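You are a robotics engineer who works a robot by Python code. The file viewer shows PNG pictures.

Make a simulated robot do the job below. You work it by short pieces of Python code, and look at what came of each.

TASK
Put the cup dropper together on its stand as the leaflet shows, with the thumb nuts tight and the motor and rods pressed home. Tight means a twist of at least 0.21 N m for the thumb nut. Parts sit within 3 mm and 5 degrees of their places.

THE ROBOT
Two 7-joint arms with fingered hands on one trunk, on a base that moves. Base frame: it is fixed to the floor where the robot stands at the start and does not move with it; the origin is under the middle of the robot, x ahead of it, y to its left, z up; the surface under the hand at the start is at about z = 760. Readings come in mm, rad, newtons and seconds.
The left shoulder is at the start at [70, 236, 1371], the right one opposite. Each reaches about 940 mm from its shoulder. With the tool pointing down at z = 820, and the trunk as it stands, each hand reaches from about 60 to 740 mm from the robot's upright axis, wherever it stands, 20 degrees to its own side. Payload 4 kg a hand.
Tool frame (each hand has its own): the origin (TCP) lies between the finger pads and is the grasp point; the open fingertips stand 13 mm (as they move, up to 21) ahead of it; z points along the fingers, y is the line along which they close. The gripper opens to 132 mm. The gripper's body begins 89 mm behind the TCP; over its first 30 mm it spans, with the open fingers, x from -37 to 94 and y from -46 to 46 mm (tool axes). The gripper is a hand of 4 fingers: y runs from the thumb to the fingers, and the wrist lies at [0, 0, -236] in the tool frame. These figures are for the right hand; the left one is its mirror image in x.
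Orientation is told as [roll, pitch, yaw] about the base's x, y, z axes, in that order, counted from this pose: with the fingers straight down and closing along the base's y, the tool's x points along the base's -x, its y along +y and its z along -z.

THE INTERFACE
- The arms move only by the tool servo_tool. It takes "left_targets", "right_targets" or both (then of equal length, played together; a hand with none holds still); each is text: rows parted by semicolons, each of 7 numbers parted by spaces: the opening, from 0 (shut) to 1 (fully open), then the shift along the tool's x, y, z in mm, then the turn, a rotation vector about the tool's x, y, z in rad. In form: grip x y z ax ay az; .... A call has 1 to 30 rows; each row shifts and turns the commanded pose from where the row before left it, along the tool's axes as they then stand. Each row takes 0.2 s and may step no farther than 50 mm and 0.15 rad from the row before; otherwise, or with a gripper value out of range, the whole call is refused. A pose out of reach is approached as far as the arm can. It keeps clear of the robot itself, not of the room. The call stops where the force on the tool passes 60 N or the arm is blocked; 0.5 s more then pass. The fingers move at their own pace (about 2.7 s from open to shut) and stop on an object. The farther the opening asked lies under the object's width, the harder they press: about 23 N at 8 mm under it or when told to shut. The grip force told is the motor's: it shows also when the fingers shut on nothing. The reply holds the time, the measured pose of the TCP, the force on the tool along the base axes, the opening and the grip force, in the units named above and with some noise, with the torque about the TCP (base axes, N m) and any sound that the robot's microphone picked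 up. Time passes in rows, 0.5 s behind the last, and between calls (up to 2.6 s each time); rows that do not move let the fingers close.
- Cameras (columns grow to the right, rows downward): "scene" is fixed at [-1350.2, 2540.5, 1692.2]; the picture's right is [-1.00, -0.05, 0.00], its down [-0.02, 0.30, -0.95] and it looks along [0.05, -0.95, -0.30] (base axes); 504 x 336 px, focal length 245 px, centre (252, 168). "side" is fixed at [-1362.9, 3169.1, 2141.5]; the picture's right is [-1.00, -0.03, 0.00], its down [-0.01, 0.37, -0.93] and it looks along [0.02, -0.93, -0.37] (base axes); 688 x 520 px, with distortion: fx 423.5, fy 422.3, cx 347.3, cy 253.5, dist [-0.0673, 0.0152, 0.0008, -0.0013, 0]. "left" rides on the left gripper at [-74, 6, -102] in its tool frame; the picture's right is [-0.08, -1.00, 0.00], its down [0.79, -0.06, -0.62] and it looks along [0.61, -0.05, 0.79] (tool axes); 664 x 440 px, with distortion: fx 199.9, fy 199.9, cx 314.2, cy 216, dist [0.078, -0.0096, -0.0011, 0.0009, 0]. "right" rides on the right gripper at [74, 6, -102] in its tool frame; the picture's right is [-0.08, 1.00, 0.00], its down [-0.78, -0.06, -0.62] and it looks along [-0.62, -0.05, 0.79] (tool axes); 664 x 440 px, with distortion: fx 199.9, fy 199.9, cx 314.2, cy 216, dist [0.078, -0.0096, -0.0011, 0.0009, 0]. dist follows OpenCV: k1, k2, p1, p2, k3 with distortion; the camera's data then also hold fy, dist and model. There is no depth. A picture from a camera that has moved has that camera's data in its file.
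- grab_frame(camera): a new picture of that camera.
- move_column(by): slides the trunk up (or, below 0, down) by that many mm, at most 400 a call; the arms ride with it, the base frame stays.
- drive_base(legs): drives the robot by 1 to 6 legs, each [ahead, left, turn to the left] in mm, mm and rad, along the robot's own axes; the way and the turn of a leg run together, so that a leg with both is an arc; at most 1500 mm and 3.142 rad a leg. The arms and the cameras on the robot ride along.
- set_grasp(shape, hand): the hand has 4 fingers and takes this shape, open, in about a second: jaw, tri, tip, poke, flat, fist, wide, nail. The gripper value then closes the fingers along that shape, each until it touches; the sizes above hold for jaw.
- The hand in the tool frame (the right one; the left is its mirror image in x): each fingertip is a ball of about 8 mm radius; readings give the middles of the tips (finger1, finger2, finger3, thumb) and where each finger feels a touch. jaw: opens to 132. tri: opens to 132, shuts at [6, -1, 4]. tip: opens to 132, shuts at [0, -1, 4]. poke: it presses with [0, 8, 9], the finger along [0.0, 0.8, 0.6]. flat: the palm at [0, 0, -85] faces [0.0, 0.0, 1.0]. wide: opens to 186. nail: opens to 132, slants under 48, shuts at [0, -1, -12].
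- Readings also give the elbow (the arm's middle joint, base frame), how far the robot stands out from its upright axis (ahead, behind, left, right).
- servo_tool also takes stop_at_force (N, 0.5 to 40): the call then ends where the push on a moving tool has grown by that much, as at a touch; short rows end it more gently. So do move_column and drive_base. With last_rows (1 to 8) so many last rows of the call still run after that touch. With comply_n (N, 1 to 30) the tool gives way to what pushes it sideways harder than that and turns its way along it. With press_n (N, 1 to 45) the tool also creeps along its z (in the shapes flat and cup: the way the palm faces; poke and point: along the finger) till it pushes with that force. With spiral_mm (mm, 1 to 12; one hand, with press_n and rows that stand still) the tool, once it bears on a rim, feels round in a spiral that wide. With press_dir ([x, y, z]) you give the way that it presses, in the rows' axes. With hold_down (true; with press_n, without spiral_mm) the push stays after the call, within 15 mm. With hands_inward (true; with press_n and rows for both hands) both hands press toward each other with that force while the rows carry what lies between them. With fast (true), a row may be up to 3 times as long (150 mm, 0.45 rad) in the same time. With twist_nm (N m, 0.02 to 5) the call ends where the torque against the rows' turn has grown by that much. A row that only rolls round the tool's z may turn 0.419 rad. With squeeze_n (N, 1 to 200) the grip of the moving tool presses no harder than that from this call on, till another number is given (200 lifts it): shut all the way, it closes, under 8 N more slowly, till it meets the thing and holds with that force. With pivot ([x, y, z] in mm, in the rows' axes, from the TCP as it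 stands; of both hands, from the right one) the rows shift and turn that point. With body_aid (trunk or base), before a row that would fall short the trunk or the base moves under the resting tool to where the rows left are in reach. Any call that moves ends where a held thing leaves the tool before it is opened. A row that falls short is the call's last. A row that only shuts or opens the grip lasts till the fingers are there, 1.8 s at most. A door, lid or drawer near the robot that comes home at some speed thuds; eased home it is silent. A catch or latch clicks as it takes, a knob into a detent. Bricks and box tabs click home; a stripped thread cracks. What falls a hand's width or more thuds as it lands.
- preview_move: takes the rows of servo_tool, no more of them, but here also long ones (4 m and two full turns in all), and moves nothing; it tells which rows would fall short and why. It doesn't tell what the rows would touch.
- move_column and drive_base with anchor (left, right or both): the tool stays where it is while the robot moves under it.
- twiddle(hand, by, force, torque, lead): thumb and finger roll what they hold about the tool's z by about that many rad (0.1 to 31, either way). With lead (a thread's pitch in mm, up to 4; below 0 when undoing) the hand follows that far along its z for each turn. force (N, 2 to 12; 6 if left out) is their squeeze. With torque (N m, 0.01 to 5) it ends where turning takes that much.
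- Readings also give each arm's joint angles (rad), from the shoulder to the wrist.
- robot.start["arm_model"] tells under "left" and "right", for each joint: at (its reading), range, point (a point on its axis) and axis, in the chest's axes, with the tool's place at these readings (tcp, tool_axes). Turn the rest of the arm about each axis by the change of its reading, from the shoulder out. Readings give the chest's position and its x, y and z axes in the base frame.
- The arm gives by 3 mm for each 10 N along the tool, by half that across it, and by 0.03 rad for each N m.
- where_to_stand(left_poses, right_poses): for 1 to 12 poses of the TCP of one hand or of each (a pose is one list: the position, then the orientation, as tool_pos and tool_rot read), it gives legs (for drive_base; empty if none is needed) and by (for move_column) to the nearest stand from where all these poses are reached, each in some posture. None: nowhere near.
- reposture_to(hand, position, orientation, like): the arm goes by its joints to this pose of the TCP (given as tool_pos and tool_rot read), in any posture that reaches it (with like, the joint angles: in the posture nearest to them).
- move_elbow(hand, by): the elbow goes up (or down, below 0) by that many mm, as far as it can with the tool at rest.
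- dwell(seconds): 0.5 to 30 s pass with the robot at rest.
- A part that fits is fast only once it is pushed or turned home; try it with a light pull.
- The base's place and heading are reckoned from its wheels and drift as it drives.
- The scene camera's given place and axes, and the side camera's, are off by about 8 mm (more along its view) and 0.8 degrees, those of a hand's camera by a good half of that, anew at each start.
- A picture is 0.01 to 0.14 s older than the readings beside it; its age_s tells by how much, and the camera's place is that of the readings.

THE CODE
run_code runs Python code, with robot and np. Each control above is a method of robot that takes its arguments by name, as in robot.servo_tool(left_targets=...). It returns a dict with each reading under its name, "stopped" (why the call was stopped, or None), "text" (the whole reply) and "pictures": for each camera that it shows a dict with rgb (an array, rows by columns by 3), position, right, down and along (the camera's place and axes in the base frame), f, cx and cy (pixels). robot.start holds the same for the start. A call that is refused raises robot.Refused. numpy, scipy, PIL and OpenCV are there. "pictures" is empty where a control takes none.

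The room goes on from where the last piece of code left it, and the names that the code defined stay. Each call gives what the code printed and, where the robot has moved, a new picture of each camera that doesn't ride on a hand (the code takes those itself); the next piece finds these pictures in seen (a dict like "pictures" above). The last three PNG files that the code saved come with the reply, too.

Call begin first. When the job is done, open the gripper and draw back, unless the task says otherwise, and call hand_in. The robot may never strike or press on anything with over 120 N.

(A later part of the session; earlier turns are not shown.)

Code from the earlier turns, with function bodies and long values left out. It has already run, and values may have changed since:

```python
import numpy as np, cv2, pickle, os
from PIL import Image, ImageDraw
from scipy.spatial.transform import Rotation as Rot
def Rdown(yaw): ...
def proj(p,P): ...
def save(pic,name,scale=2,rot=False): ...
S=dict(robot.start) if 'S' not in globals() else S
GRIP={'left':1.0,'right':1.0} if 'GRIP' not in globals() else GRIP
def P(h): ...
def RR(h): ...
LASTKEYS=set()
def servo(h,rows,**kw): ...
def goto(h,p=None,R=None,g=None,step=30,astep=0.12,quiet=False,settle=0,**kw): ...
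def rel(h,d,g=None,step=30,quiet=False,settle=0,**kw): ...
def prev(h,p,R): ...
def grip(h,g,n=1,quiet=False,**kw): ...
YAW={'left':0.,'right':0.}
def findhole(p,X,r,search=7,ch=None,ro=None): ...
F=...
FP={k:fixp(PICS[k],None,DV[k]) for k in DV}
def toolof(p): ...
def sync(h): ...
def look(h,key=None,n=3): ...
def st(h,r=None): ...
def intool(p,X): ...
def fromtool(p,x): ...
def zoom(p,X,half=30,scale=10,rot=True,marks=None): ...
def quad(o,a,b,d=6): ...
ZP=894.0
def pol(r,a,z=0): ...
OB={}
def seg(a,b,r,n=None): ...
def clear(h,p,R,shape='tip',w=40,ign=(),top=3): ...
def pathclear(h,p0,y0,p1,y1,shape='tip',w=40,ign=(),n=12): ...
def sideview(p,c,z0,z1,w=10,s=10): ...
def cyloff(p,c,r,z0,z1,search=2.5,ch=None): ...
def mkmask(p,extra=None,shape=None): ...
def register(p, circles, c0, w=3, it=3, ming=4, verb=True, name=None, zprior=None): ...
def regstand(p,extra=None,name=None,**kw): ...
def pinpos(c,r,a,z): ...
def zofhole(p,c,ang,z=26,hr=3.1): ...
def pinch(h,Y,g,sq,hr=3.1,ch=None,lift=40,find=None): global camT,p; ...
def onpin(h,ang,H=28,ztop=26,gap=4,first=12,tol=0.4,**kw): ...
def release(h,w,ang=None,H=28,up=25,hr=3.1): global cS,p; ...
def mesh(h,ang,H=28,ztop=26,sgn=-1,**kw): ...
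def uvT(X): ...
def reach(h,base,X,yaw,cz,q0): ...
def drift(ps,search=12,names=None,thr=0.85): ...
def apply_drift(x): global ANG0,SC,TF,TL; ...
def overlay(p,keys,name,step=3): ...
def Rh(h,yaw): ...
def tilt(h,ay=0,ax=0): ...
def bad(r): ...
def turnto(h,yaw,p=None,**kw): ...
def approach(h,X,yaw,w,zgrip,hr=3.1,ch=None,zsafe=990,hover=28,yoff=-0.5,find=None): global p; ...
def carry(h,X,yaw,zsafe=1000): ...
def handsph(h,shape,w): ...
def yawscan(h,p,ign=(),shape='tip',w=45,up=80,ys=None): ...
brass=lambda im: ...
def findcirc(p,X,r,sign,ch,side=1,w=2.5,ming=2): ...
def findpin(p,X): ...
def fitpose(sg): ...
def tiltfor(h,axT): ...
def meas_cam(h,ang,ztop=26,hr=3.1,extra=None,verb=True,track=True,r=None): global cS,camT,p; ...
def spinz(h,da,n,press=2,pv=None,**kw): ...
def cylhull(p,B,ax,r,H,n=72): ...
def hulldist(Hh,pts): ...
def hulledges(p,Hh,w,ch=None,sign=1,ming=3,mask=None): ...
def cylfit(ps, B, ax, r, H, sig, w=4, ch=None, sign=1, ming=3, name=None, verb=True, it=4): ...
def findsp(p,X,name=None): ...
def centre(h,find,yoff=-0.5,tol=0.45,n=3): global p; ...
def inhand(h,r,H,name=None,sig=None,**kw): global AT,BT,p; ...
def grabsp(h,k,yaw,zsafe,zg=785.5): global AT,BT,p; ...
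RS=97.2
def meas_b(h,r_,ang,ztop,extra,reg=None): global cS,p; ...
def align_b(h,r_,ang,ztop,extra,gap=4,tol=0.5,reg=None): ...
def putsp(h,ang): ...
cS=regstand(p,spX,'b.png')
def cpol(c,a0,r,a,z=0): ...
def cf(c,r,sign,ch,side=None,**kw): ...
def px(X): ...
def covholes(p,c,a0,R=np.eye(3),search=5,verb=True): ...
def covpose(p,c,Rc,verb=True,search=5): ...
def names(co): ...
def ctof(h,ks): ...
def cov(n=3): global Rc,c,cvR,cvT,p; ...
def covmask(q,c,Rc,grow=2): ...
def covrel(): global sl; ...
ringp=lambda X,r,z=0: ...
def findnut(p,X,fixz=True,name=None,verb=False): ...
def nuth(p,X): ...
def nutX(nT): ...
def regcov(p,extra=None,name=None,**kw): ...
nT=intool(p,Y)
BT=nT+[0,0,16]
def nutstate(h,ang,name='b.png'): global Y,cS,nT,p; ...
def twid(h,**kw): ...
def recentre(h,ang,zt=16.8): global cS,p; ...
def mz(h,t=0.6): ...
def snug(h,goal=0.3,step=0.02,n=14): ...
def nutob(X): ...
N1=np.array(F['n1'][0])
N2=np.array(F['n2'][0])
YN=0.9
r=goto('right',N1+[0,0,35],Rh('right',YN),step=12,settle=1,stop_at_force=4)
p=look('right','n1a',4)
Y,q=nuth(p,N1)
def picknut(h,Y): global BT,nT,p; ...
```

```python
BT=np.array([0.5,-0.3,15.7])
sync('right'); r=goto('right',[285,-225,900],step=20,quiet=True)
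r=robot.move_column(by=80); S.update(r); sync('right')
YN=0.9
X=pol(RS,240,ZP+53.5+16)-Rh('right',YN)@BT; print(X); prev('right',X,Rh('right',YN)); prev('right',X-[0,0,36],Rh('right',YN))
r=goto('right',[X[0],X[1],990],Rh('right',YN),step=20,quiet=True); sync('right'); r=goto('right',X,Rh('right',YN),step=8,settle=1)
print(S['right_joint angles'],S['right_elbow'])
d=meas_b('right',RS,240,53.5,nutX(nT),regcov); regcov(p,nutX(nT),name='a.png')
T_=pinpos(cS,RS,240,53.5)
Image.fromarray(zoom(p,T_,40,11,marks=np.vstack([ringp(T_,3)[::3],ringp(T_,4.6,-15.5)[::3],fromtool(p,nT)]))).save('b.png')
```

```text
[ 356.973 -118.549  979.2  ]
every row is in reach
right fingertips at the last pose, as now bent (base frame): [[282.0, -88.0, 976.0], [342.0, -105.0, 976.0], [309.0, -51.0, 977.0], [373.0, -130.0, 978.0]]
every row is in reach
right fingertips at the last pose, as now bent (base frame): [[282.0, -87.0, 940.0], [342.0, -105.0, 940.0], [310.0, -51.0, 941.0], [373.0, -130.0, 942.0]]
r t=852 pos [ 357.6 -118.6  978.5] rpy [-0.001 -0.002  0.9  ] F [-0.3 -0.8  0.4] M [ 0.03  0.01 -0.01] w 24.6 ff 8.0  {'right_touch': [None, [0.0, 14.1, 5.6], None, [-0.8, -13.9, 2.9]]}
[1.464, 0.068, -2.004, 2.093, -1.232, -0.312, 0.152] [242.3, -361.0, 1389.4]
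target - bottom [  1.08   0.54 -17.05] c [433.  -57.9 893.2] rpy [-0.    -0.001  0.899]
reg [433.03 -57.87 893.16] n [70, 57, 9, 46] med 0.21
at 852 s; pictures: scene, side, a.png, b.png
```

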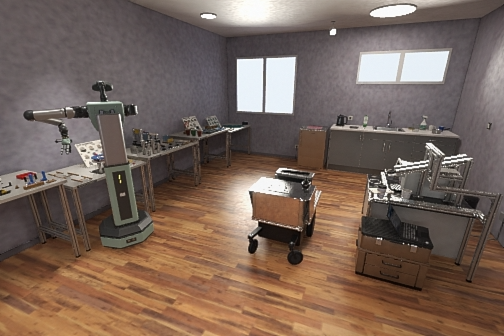

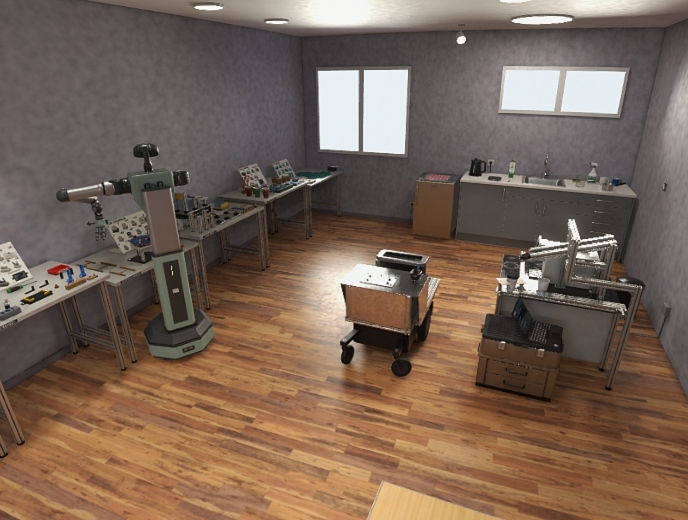

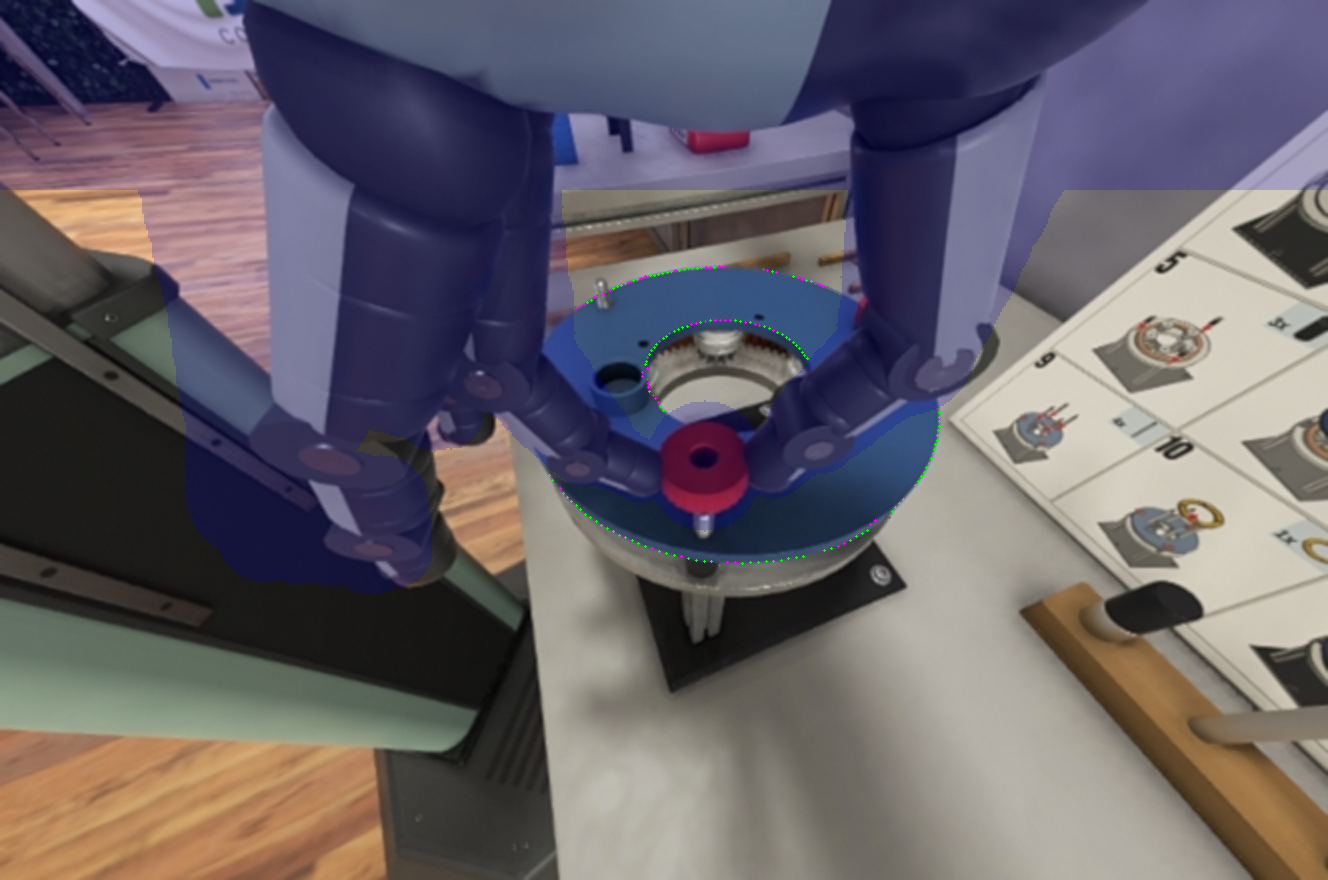

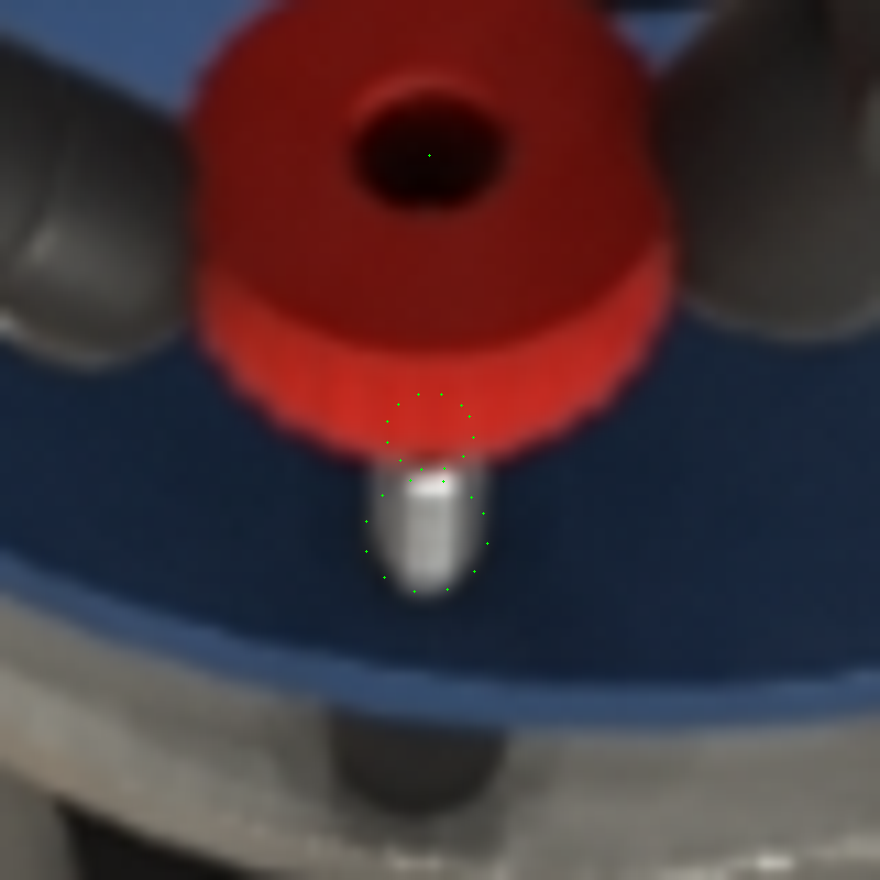

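```python
d=align_b('right',RS,240,53.5,nutX(nT),gap=3,tol=0.5,reg=regcov)
r=rel('right',[d[0]*.5,d[1]*.5,d[2]-14],step=1,stop_at_force=2)
nutstate('right',240)
sock=np.vstack([ringp(pol(60,180,932),r_,z) for r_,z in((14.5,0),(14.5,6),(14.5,12),(14.5,18),(11,18))]); OB['socket']=sock
for y_ in np.arange(0.3,3.4,0.3): print(round(y_,1),clear('right',pol(RS,240,932+16.5),Rh('right',y_),'tip',38,('stud2','cover'),1),clear('right',pol(RS,240,932+16.5),Rh('right',y_),'tip',25,('stud2','cover'),1),end=' ')
print(S["right joints allow a turn about the tool's z of"])
```

```text
target - bottom [  1.05   0.54 -17.04] c [433.  -57.9 893.2] rpy [-0.    -0.001  0.899]
target - bottom [ 0.26 -0.34 -3.16] c [433.9 -58.8 893.1] rpy [ 0.002 -0.002  0.897]
r t=856 pos [ 359.  -117.5  956.4] rpy [ 0.    -0.001  0.896] F [-0.9 -0.4  1.7] M [-0.01 -0.03  0.01] w 24.6 ff 7.8 | STOP: stopped in row 11 (right hand): the force on the tool changed by as much as was asked; the commanded pose now  {'right_touch': [None, [0.4, 14.2, 4.0], None, [0.6, -13.6, 3.0]]}
nut top over cover (on axis) 26.99 side 0.55 | TCP over cover 25.40 | stud axis in tool [ 0.59 -0.29 -1.59] q 0.91
0.3 [(-1.6, 'socket')] [(-1.6, 'socket')] 0.6 [(22.3, 'pin3')] [(22.3, 'socket')] 0.9 [(28.4, 'pin3')] [(27.5, 'pin3')] 1.2 [(26.4, 'pin4')] [(30.3, 'ring')] 1.5 [(23.9, 'pin4')] [(26.8, 'pin3')] 1.8 [(21.4, 'pin3')] [(21.7, 'pin3')] 2.1 [(15.9, 'pin3')] [(17.3, 'pin3')] 2.4 [(12.9, 'pin3')] [(14.7, 'pin3')] 2.7 [(12.1, 'pin3')] [(13.6, 'pin3')] 3.0 [(12.3, 'pin3')] [(14.0, 'pin3')] 3.3 [(14.1, 'pin3')] [(15.8, 'pin3')] [2.967, -3.316]
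at 856 s; pictures: scene, side, b.png
```

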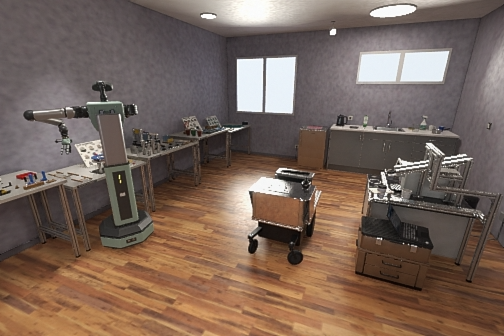

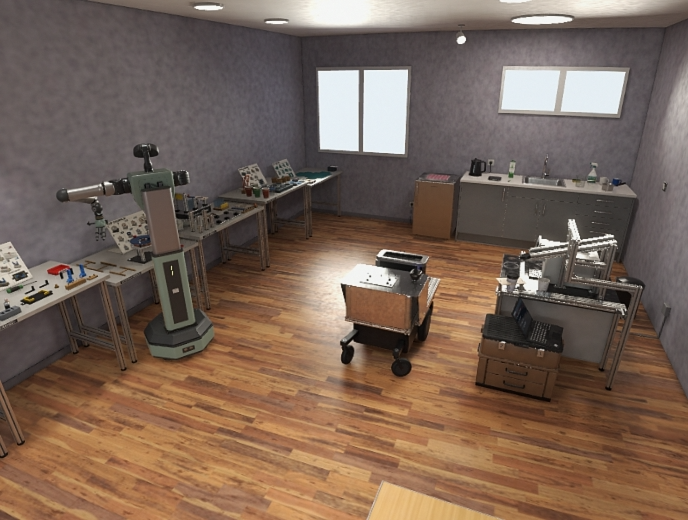

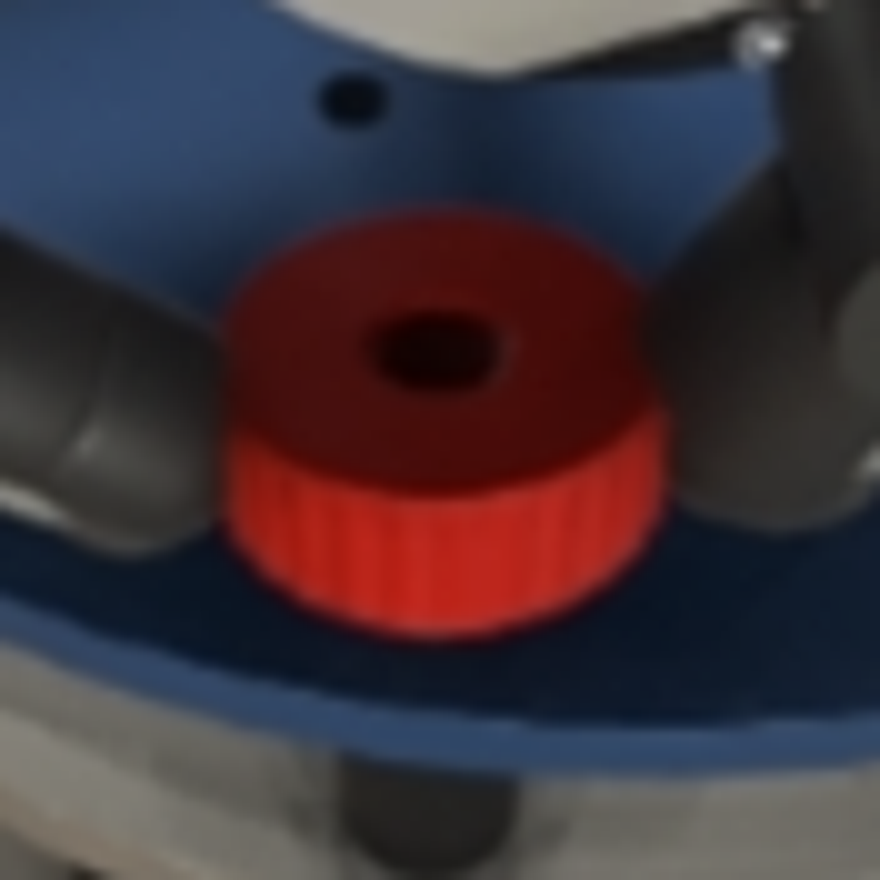

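```python
g_=GRIP['right']
r=servo('right',[[g_,0.8,0,-0.3,0,0,0],[g_,0.8,0,0,0,0,0],[g_,0,0,0,0,0,0],[g_,0,0,0,0,0,0]]); st('right')
nutstate('right',240,'a.png')
r=rel('right',[0,0,-8],step=0.7,stop_at_force=1.5)
nutstate('right',240,'b.png')
```

```text
r t=857 pos [ 357.4 -116.9  956.6] rpy [ 0.    -0.001  0.896] F [-0.3  1.   0.5] M [ 0.03 -0.01  0.01] w 24.6 ff 8.4  {'right_touch': [None, [0.1, 13.8, 4.0], None, [0.0, -14.0, 2.3]], 'right_mean force': [-0.32, -0.35, 0.11]}
nut top over cover (on axis) 24.36 side 0.22 | TCP over cover 25.70 | stud axis in tool [-0.83 -0.51  1.35] q 0.92
r t=859 pos [ 356.9 -118.8  952.5] rpy [0.001 0.    0.896] F [ 0.  -3.  -1.8] M [-0.05 -0.02  0.  ] w 24.4 ff 8.1 | STOP: stopped in row 6 (right hand): the force on the tool changed by as much as was asked; the commanded pose now l {'right_touch': [None, [-0.2, 12.8, 4.8], None, [-0.4, -14.7, 3.9]]}
nut top over cover (on axis) 19.13 side 0.14 | TCP over cover 22.00 | stud axis in tool [-1.4  -0.59  2.87] q 0.95
at 859 s; pictures: scene, side, a.png, b.png
```

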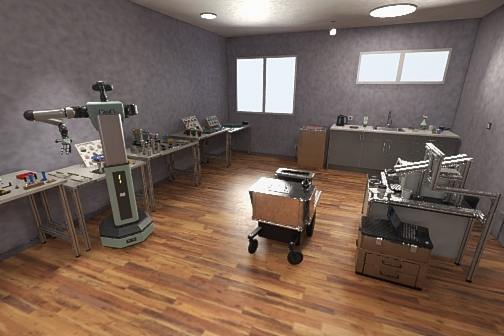

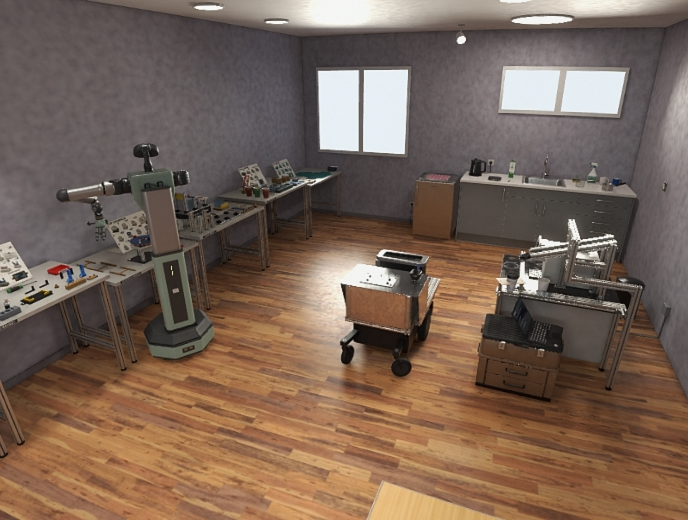

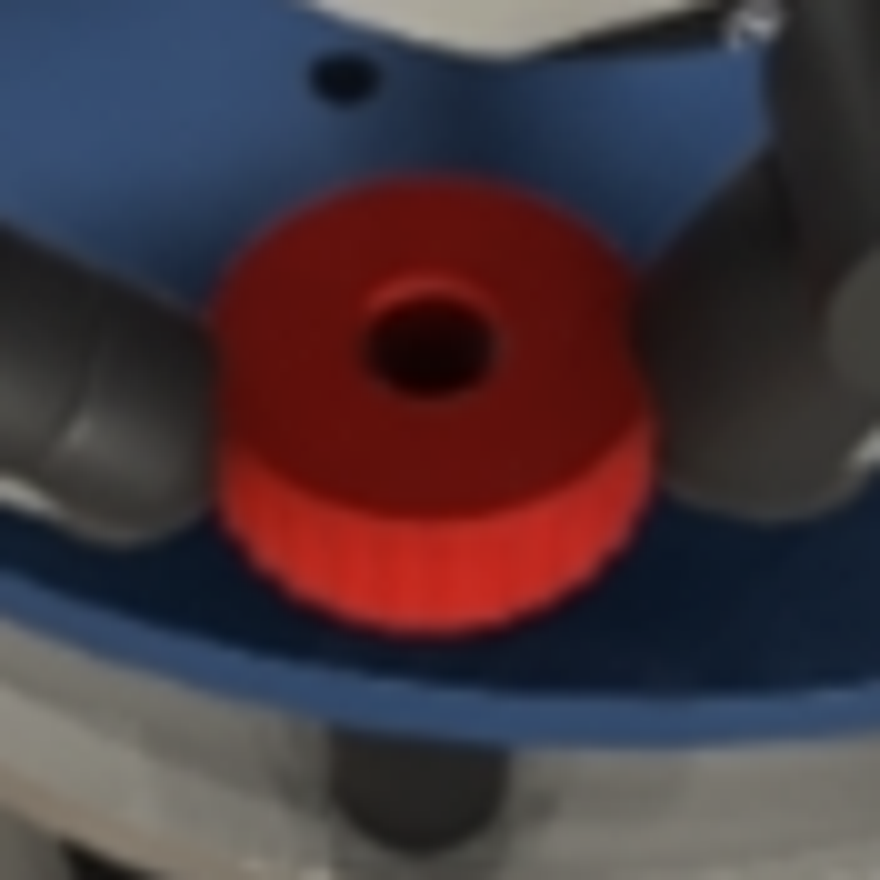

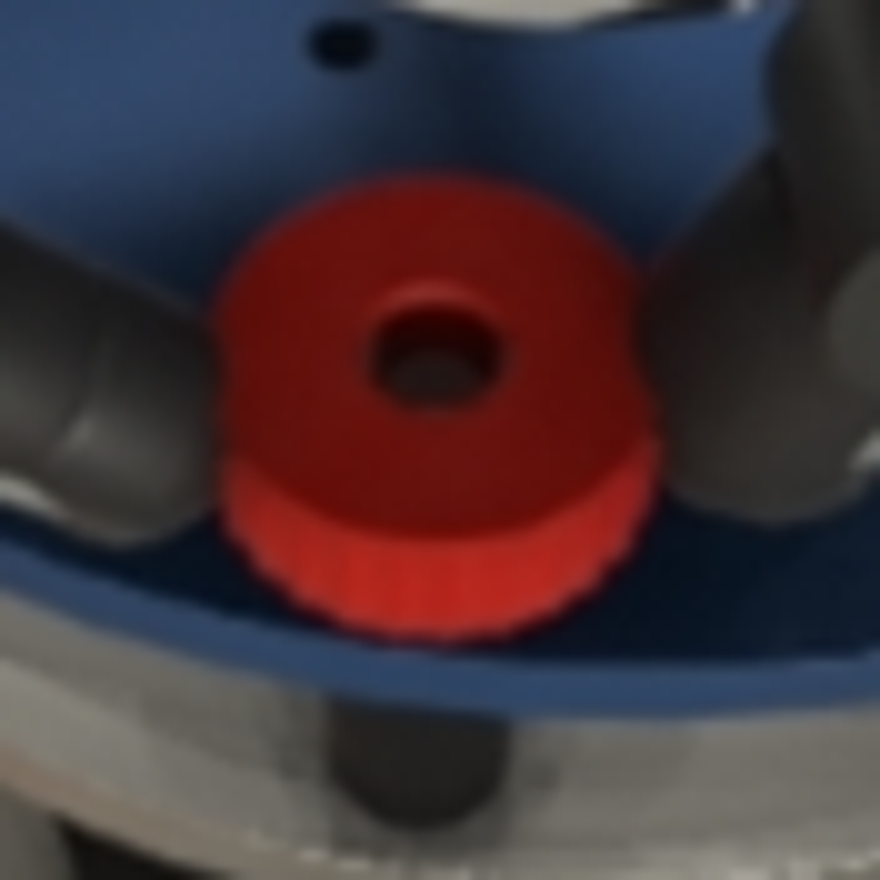

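```python
def roll(h,a,lead=0,step=0.3,extra=0,**kw):
    n=int(np.ceil(abs(a)/step)); rows=[[GRIP[h],0,0,(lead*a/2/np.pi+extra)/n,0,0,a/n]]*n
    y0=S[h+'_tool_rot'][2]; r=servo(h,rows,**kw); y1=S[h+'_tool_rot'][2]
    dy=(y1-y0+a+np.pi)%(2*np.pi)-np.pi-a; YAW[h]+=dy
    return r
def setup_nut(h,ang,yaw,zt):
    global p,cS
    roll(h,YAW[h]-yaw,step=0.4)
    p=look(h); cS=regcov(p,nutX(nT),verb=False); A=pinpos(cS,RS,ang,38+zt); d=A-fromtool(p,[0,-0.3,0])
    e=np.linalg.norm(Rot.from_matrix(RR(h).T@Rdown(yaw)).as_rotvec())
    if np.linalg.norm(d)>0.7 or e>0.012: goto(h,P(h)+d,Rdown(yaw),quiet=True,settle=1)
    YAW[h]=yaw
    return d,e
def strokes(h,ang,yhi,ylo,zt,n,extra=0):
    for i in range(n):
        grip(h,38/132,1,quiet=True)
        d,e=setup_nut(h,ang,yhi,zt)
        grip(h,0.1,1,quiet=True,squeeze_n=8)
        r=roll(h,yhi-ylo,lead=1.25,extra=extra,twist_nm=0.13); turned=yhi-YAW[h]; zt-=turned*1.25/2/np.pi
        print('stroke',i,'d',d.round(1),'e %.3f'%e,'turned %.2f'%turned,'zt %.1f'%zt,'F',S[h+'_wrist_force'],'M',S[h+'_moment'],'w',S[h+'_gripper_width'],(r['stopped'] or '')[:90],[k for k in LASTKEYS if 'reach' in k or 'sound' in k])
        if r['stopped'] or bad(r): break
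    return zt
YAW['right']=0.896
zt=strokes('right',240,3.0,0.75,21.5,3,extra=0.4)
nutstate('right',240,'b.png')
```

```text
stroke 0 d [ 0.1 -0.6 -1.2] e 0.011 turned 2.25 zt 21.1 F [1.5, 2.4, -0.8] M [-0.01, -0.03, 0.04] w 25.1  []
stroke 1 d [0.1 0.4 0.8] e 0.008 turned 2.26 zt 20.6 F [1.0, 1.9, -0.1] M [-0.02, -0.05, 0.04] w 25.5  []
stroke 2 d [ 1.3 -0.7  1.5] e 0.008 turned 2.25 zt 20.2 F [-2.1, 0.8, 0.7] M [0.0, 0.07, 0.04] w 26.2  []
nut top over cover (on axis) 17.89 side 0.04 | TCP over cover 21.04 | stud axis in tool [-1.14  0.16  3.15] q 0.94
at 881 s; pictures: scene, side, b.png
```

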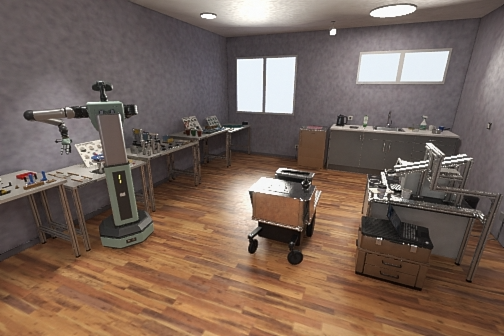

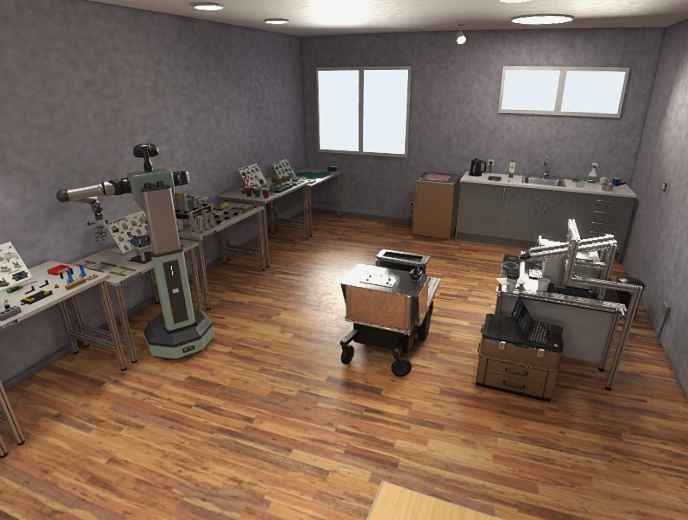

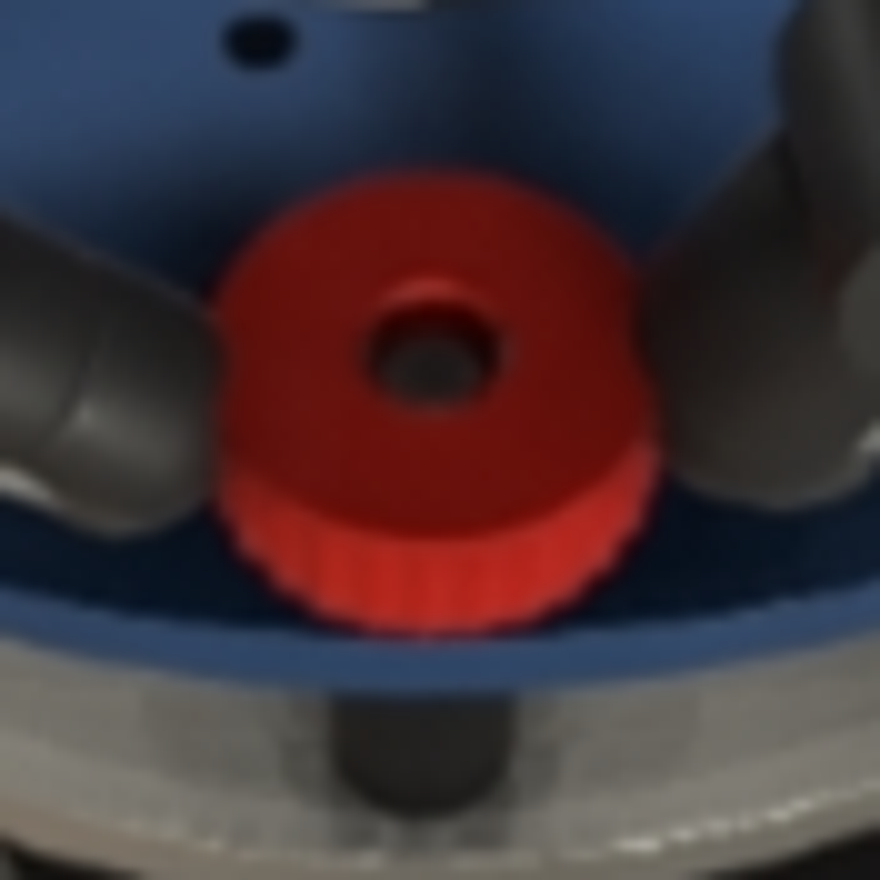

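```python
zt=strokes('right',240,3.0,0.75,zt-0.3,9)
nutstate('right',240,'b.png')
```

```text
stroke 0 d [0.4 0.9 0.6] e 0.006 turned 2.25 zt 19.4 F [-0.2, -0.3, -0.1] M [-0.02, 0.0, 0.04] w 25.3  []
stroke 1 d [-0.5  0.3 -1. ] e 0.009 turned 2.25 zt 19.0 F [1.2, -2.1, -0.6] M [0.01, -0.01, 0.02] w 23.4  []
stroke 2 d [ 0.2 -0.4  0.7] e 0.006 turned 2.25 zt 18.5 F [0.7, 0.7, -0.5] M [-0.05, 0.03, 0.02] w 24.8  []
stroke 3 d [-0.2 -0.  -0.4] e 0.004 turned 2.25 zt 18.1 F [1.6, -0.8, -0.5] M [-0.03, -0.02, 0.01] w 24.5  []
stroke 4 d [-0.  -0.7  0.5] e 0.006 turned 2.25 zt 17.6 F [-1.0, 1.4, -0.5] M [0.03, 0.02, 0.04] w 24.4  []
stroke 5 d [-0.7  0.7  0.3] e 0.005 turned 2.25 zt 17.2 F [1.5, 2.4, -0.4] M [0.01, -0.01, 0.01] w 24.6  []
stroke 6 d [ 0.5 -0.5 -0.2] e 0.006 turned 2.25 zt 16.7 F [-1.7, 0.1, 0.6] M [0.0, 0.0, 0.06] w 22.6  []
stroke 7 d [-0.7  0.2  0.2] e 0.005 turned 2.25 zt 16.3 F [1.3, 2.3, 0.8] M [0.0, -0.01, 0.11] w 25.4  []
stroke 8 d [1.1 0.6 1. ] e 0.006 turned 1.12 zt 16.1 F [-2.2, 2.2, 0.9] M [0.0, 0.01, 0.0] w 24.0 stopped in row 5 (right hand): the torque grew by the amount asked; the commanded pose is  []
nut top over cover (on axis) 16.43 side 0.26 | TCP over cover 16.78 | stud axis in tool [1.23 0.13 0.35] q 0.71
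at 947 s; pictures: scene, side, b.png
```

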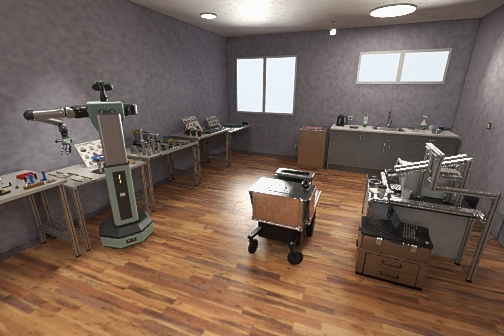

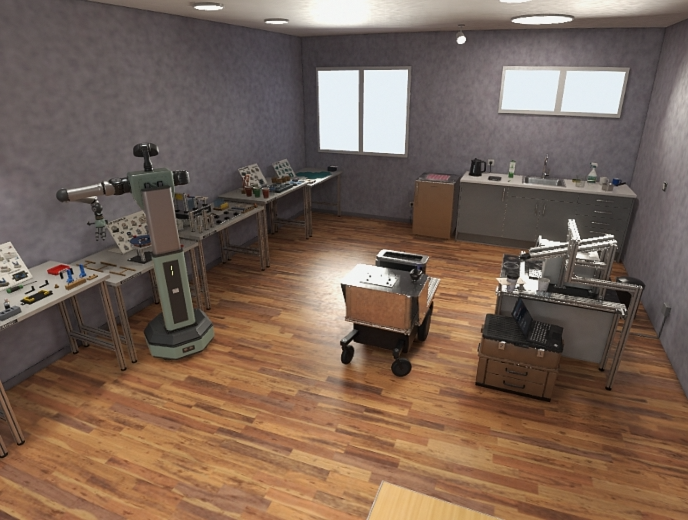

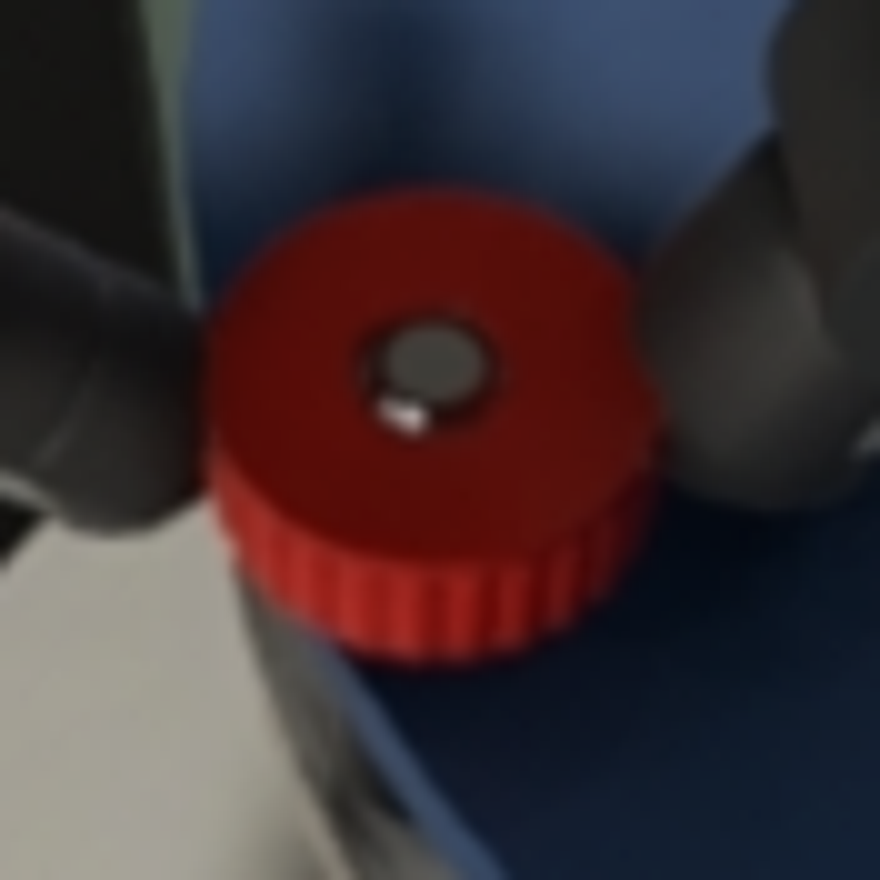

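```python
def tighten(h,ang,yaw):
    grip(h,38/132,1,quiet=True); print(setup_nut(h,ang,yaw,16.8))
    grip(h,0.1,2,squeeze_n=200); print('Mz0',mz(h))
    r=roll(h,1.5,step=0.06,twist_nm=0.27); st(h)
    if not r['stopped']: return None
    return snug(h)
print(tighten('right',240,2.6))
```

```text
(array([-0.342, -0.644,  0.489]), np.float64(0.005048523240191941))
r t=952 pos [ 358.7 -119.   946.8] rpy [ 0.001 -0.006  2.599] F [0.7 0.  0.5] M [-0.07  0.04  0.02] w 22.2 ff 23.2  {'right_touch': [None, [-0.7, 13.8, 5.2], None, [-0.3, -14.0, 2.4]], 'right_mean force': [0.03, -0.2, -0.08]}
Mz0 [-0.033  0.03   0.005]
r t=957 pos [ 358.9 -119.   946.7] rpy [ 0.005 -0.003  2.139] F [-2.7 -0.9 -0.2] M [-0.03  0.03  0.23] w 22.7 ff 22.8 | STOP: stopped in row 9 (right hand): the torque grew by the amount asked; the commanded pose is now the measured one {'right_touch': [None, [0.7, 13.8, 5.4], None, [0.6, -13.4, 3.0]]}
yaw 2.141 Mz 0.212 [-2.0, -1.5, 0.0] []
yaw 2.121 Mz 0.270 [2.0, 0.5, -0.1] []
yaw 2.099 Mz 0.312 [2.9, 0.5, -0.2] []
0.3125
at 962 s; pictures: scene, side
```

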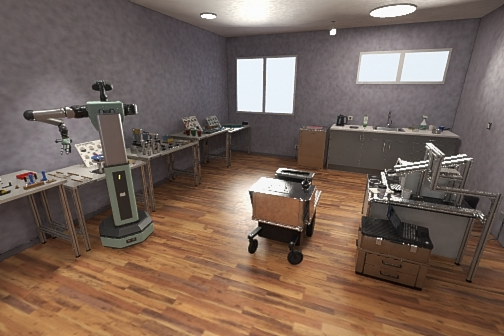

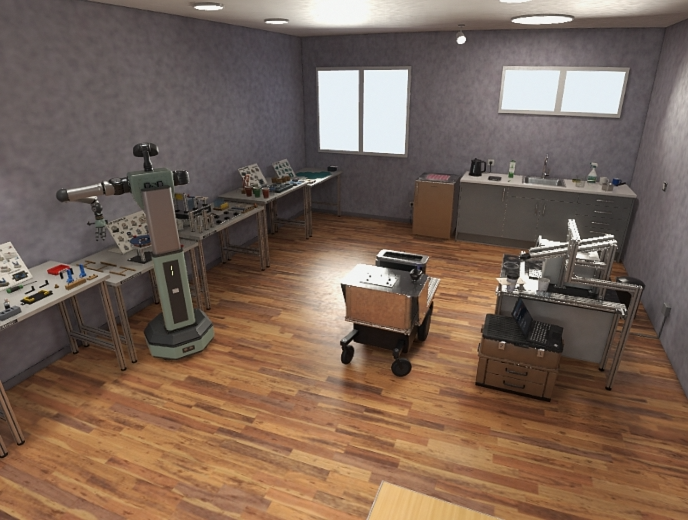

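```python
grip('right',44/132,2); nutstate('right',240)
sync('right'); r=rel('right',[0,0,60],step=12); YAW['right']=S['right_tool_rot'][2]
OB['n1']=nutob(pol(RS,240,ZP+38+16)); F.pop('n1')
r=turnto('right',0.0,[230,-330,1100],quiet=True); st('right')
sync('left'); r=turnto('left',-0.5,[670,40,1130],quiet=True); st('left')
print(S['left_elbow'],S['right_elbow'],S['stands out'],S['chest position'],S['robot x, y, heading'])
p=look('right'); save(p,'a.png',rot=True)
```

```text
r t=964 pos [ 357.9 -119.2  947.2] rpy [0.001 0.    2.089] F [-0.1  0.2  0.3] M [0. 0. 0.] w 44.1 ff 0.0  {'right_mean force': [0.61, 0.51, -0.43]}
nut top over cover (on axis) 16.74 side 0.10 | TCP over cover 16.98 | stud axis in tool [-0.31 -1.3   0.23] q 0.77
r t=966 pos [ 359.8 -118.5 1007.3] rpy [ 0.003 -0.001  2.088] F [-0.8 -0.2  0.1] M [ 0.03 -0.01  0.02] w 44.1 ff 0.0  
r t=970 pos [ 229.7 -329.5 1099.5] rpy [ 0.    -0.006  0.002] F [1.1 0.5 0.2] M [-0.02  0.01 -0.02] w 44.1 ff 0.0  
l t=972 pos [ 669.7   39.5 1131.3] rpy [-0.001  0.001 -0.499] F [ 0.  -0.2  0.1] M [ 0.   -0.01  0.  ] w 45.2 ff 0.1  
[743.8, 311.7, 1477.0] [-27.3, -420.2, 1497.9] [450.0, 288.0, 643.0, 561.0] [188.0, 110.9, 1446.7] [187.1, 115.5, -0.946]
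at 972 s; pictures: scene, side, b.png, a.png
```

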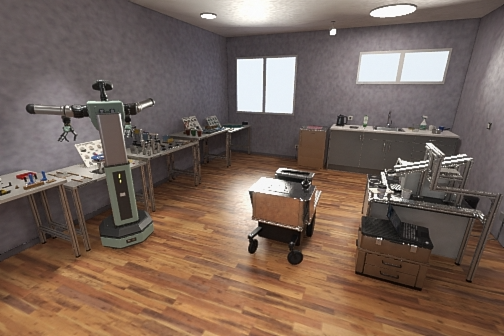

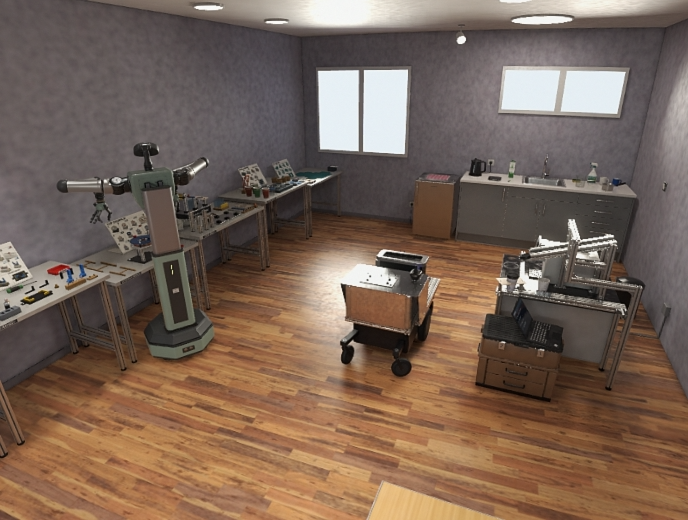

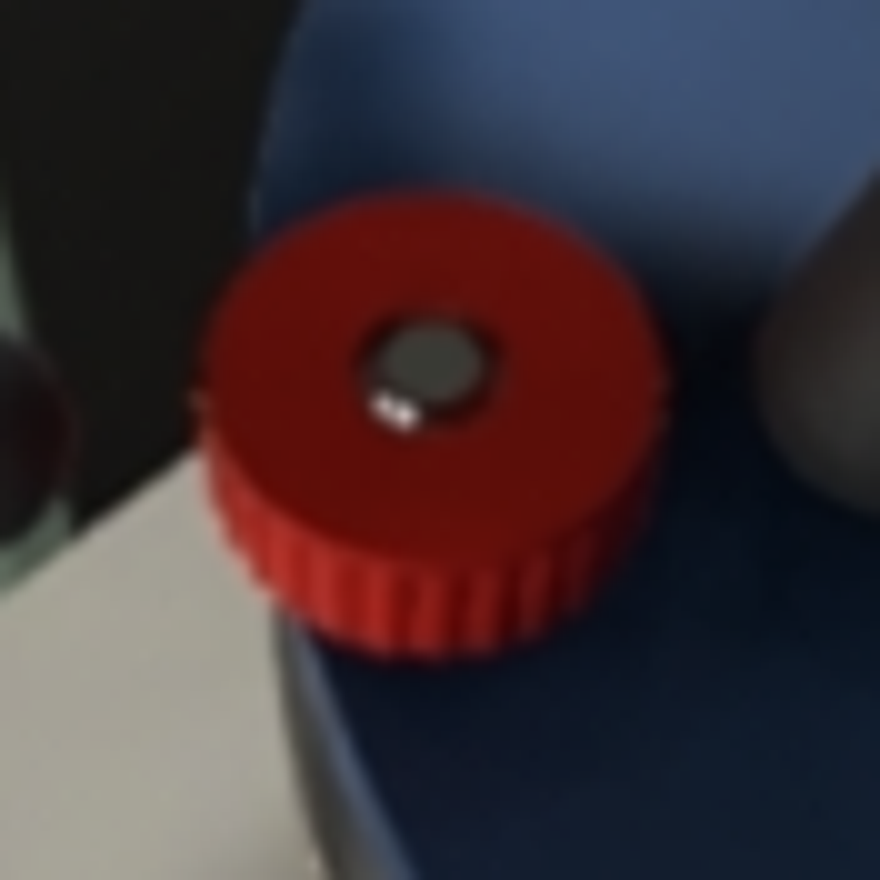

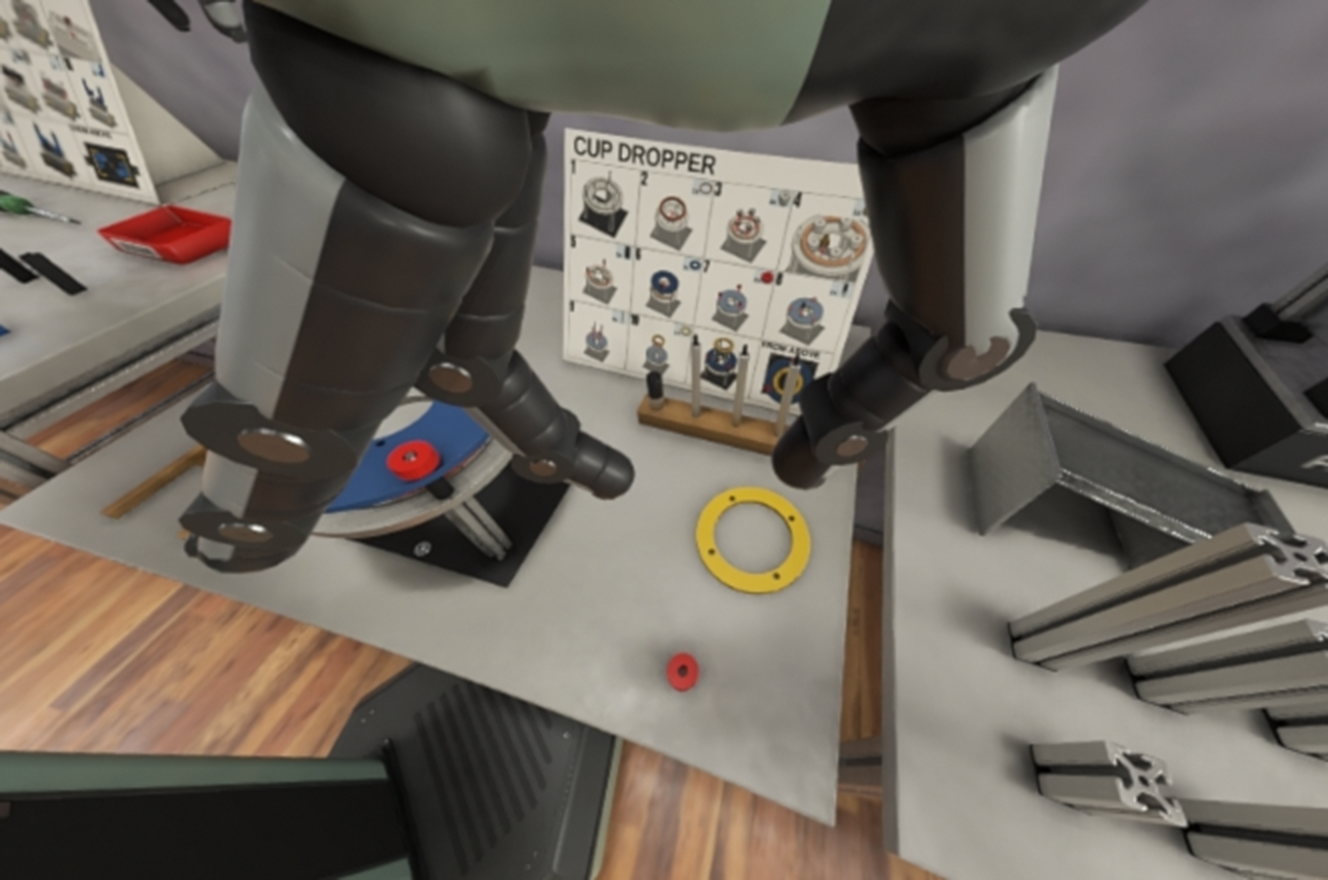

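```python
r=robot.drive_base(legs=[[0,0,0.93],[-186,-116,0]]); S.update(r); print(r['stopped'],S['robot x, y, heading'],S['chest position']); st('left'); st('right')
YAW['left']=S['left_tool_rot'][2]; YAW['right']=S['right_tool_rot'][2]
p=look('right','d1'); save(p,'a.png',rot=True)
```

```text
None [4.7, -1.2, 0.009] [3.1, -1.3, 1445.6]
l t=977 pos [ 340.   351.5 1132. ] rpy [0.    0.001 0.455] F [0.1 0.5 0.2] M [ 0.   -0.03 -0.01] w 45.2 ff 0.1  
r t=977 pos [ 388.7 -221.1 1099.6] rpy [-0.001 -0.007  0.96 ] F [0.  0.4 0.1] M [ 0.   -0.02  0.  ] w 44.1 ff 0.0
at 977 s; pictures: scene, side, a.png
```

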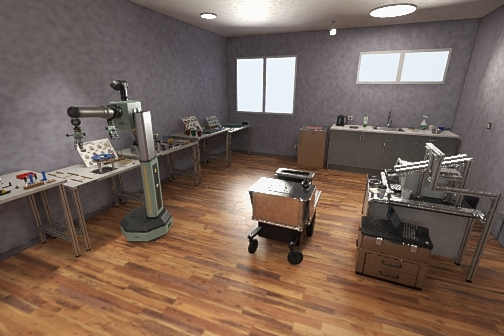

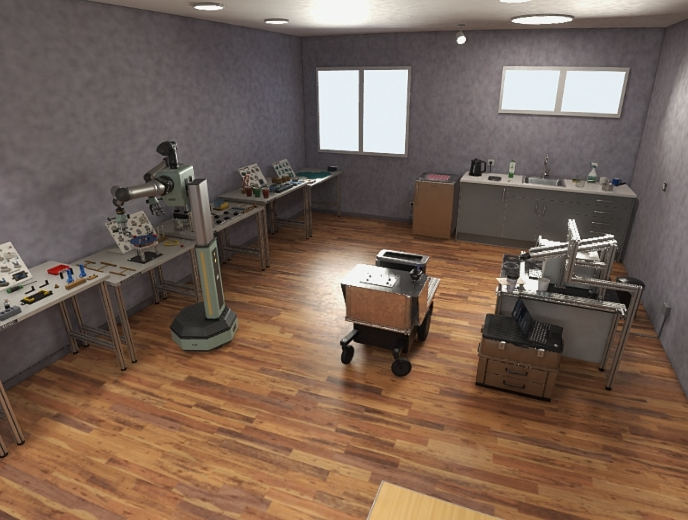

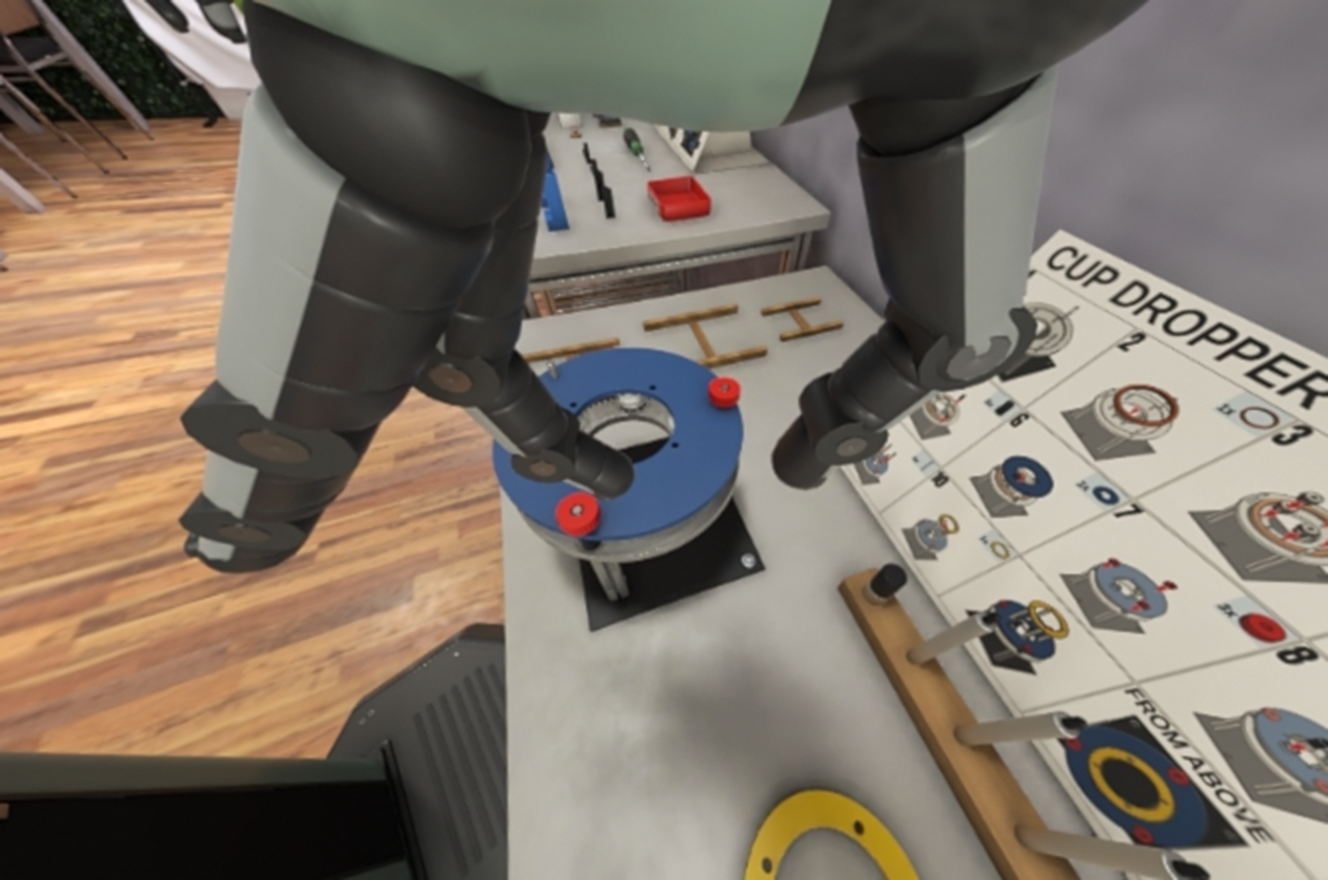

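```python
sync('right'); r=goto('right',[415,-105,1020],Rh('right',0.96),settle=1,quiet=True); pa=look('right','d2',4)
r=turnto('right',0.0,[320,-330,1000],quiet=True); sync('right'); r=goto('right',[300,-340,900],Rh('right',0),settle=1,quiet=True); pb=look('right','d3',4); save(pb,'a.png',rot=True); save(pa,'b.png',rot=True)
print(regcov(pa))
x=drift([FP['d1'],pa,pb],search=14)
for q_ in(pa,pb):
    for k_,(X_,r_,ch_) in F.items():
        uv=proj(q_,X_)[0]
        if 8<uv[0]<655 and 8<uv[1]<430 and not q_['mask'][int(uv[1]),int(uv[0])]:
            Y_,qq,_=findhole(q_,X_,r_,14,ch_); print(k_,None if Y_ is None else (Y_-X_).round(1),round(float(qq),2),end='; ')
    print()
```

```text
reg [438.77 -52.31 892.08] n [131, 36, 33, 40] med 0.15
[438.773 -52.311 892.081]
drift [5.448 5.017 0.015] n 10 med 0.5336439418042005
b3 [6.3 4.1 0. ] 0.97; b5 [5.7 4.9 0. ] 0.92; b6 [5.  4.9 0. ] 0.98; pin [-1.6  5.2  0. ] 0.46; 
n2 [10.1  4.1  0. ] 0.96; y1 [10.9  5.7  0. ] 0.98; y2 [10.3  5.8  0. ] 0.97; y3 [10.4  6.7  0. ] 0.98;
at 982 s; pictures: scene, side, a.png, b.png
```

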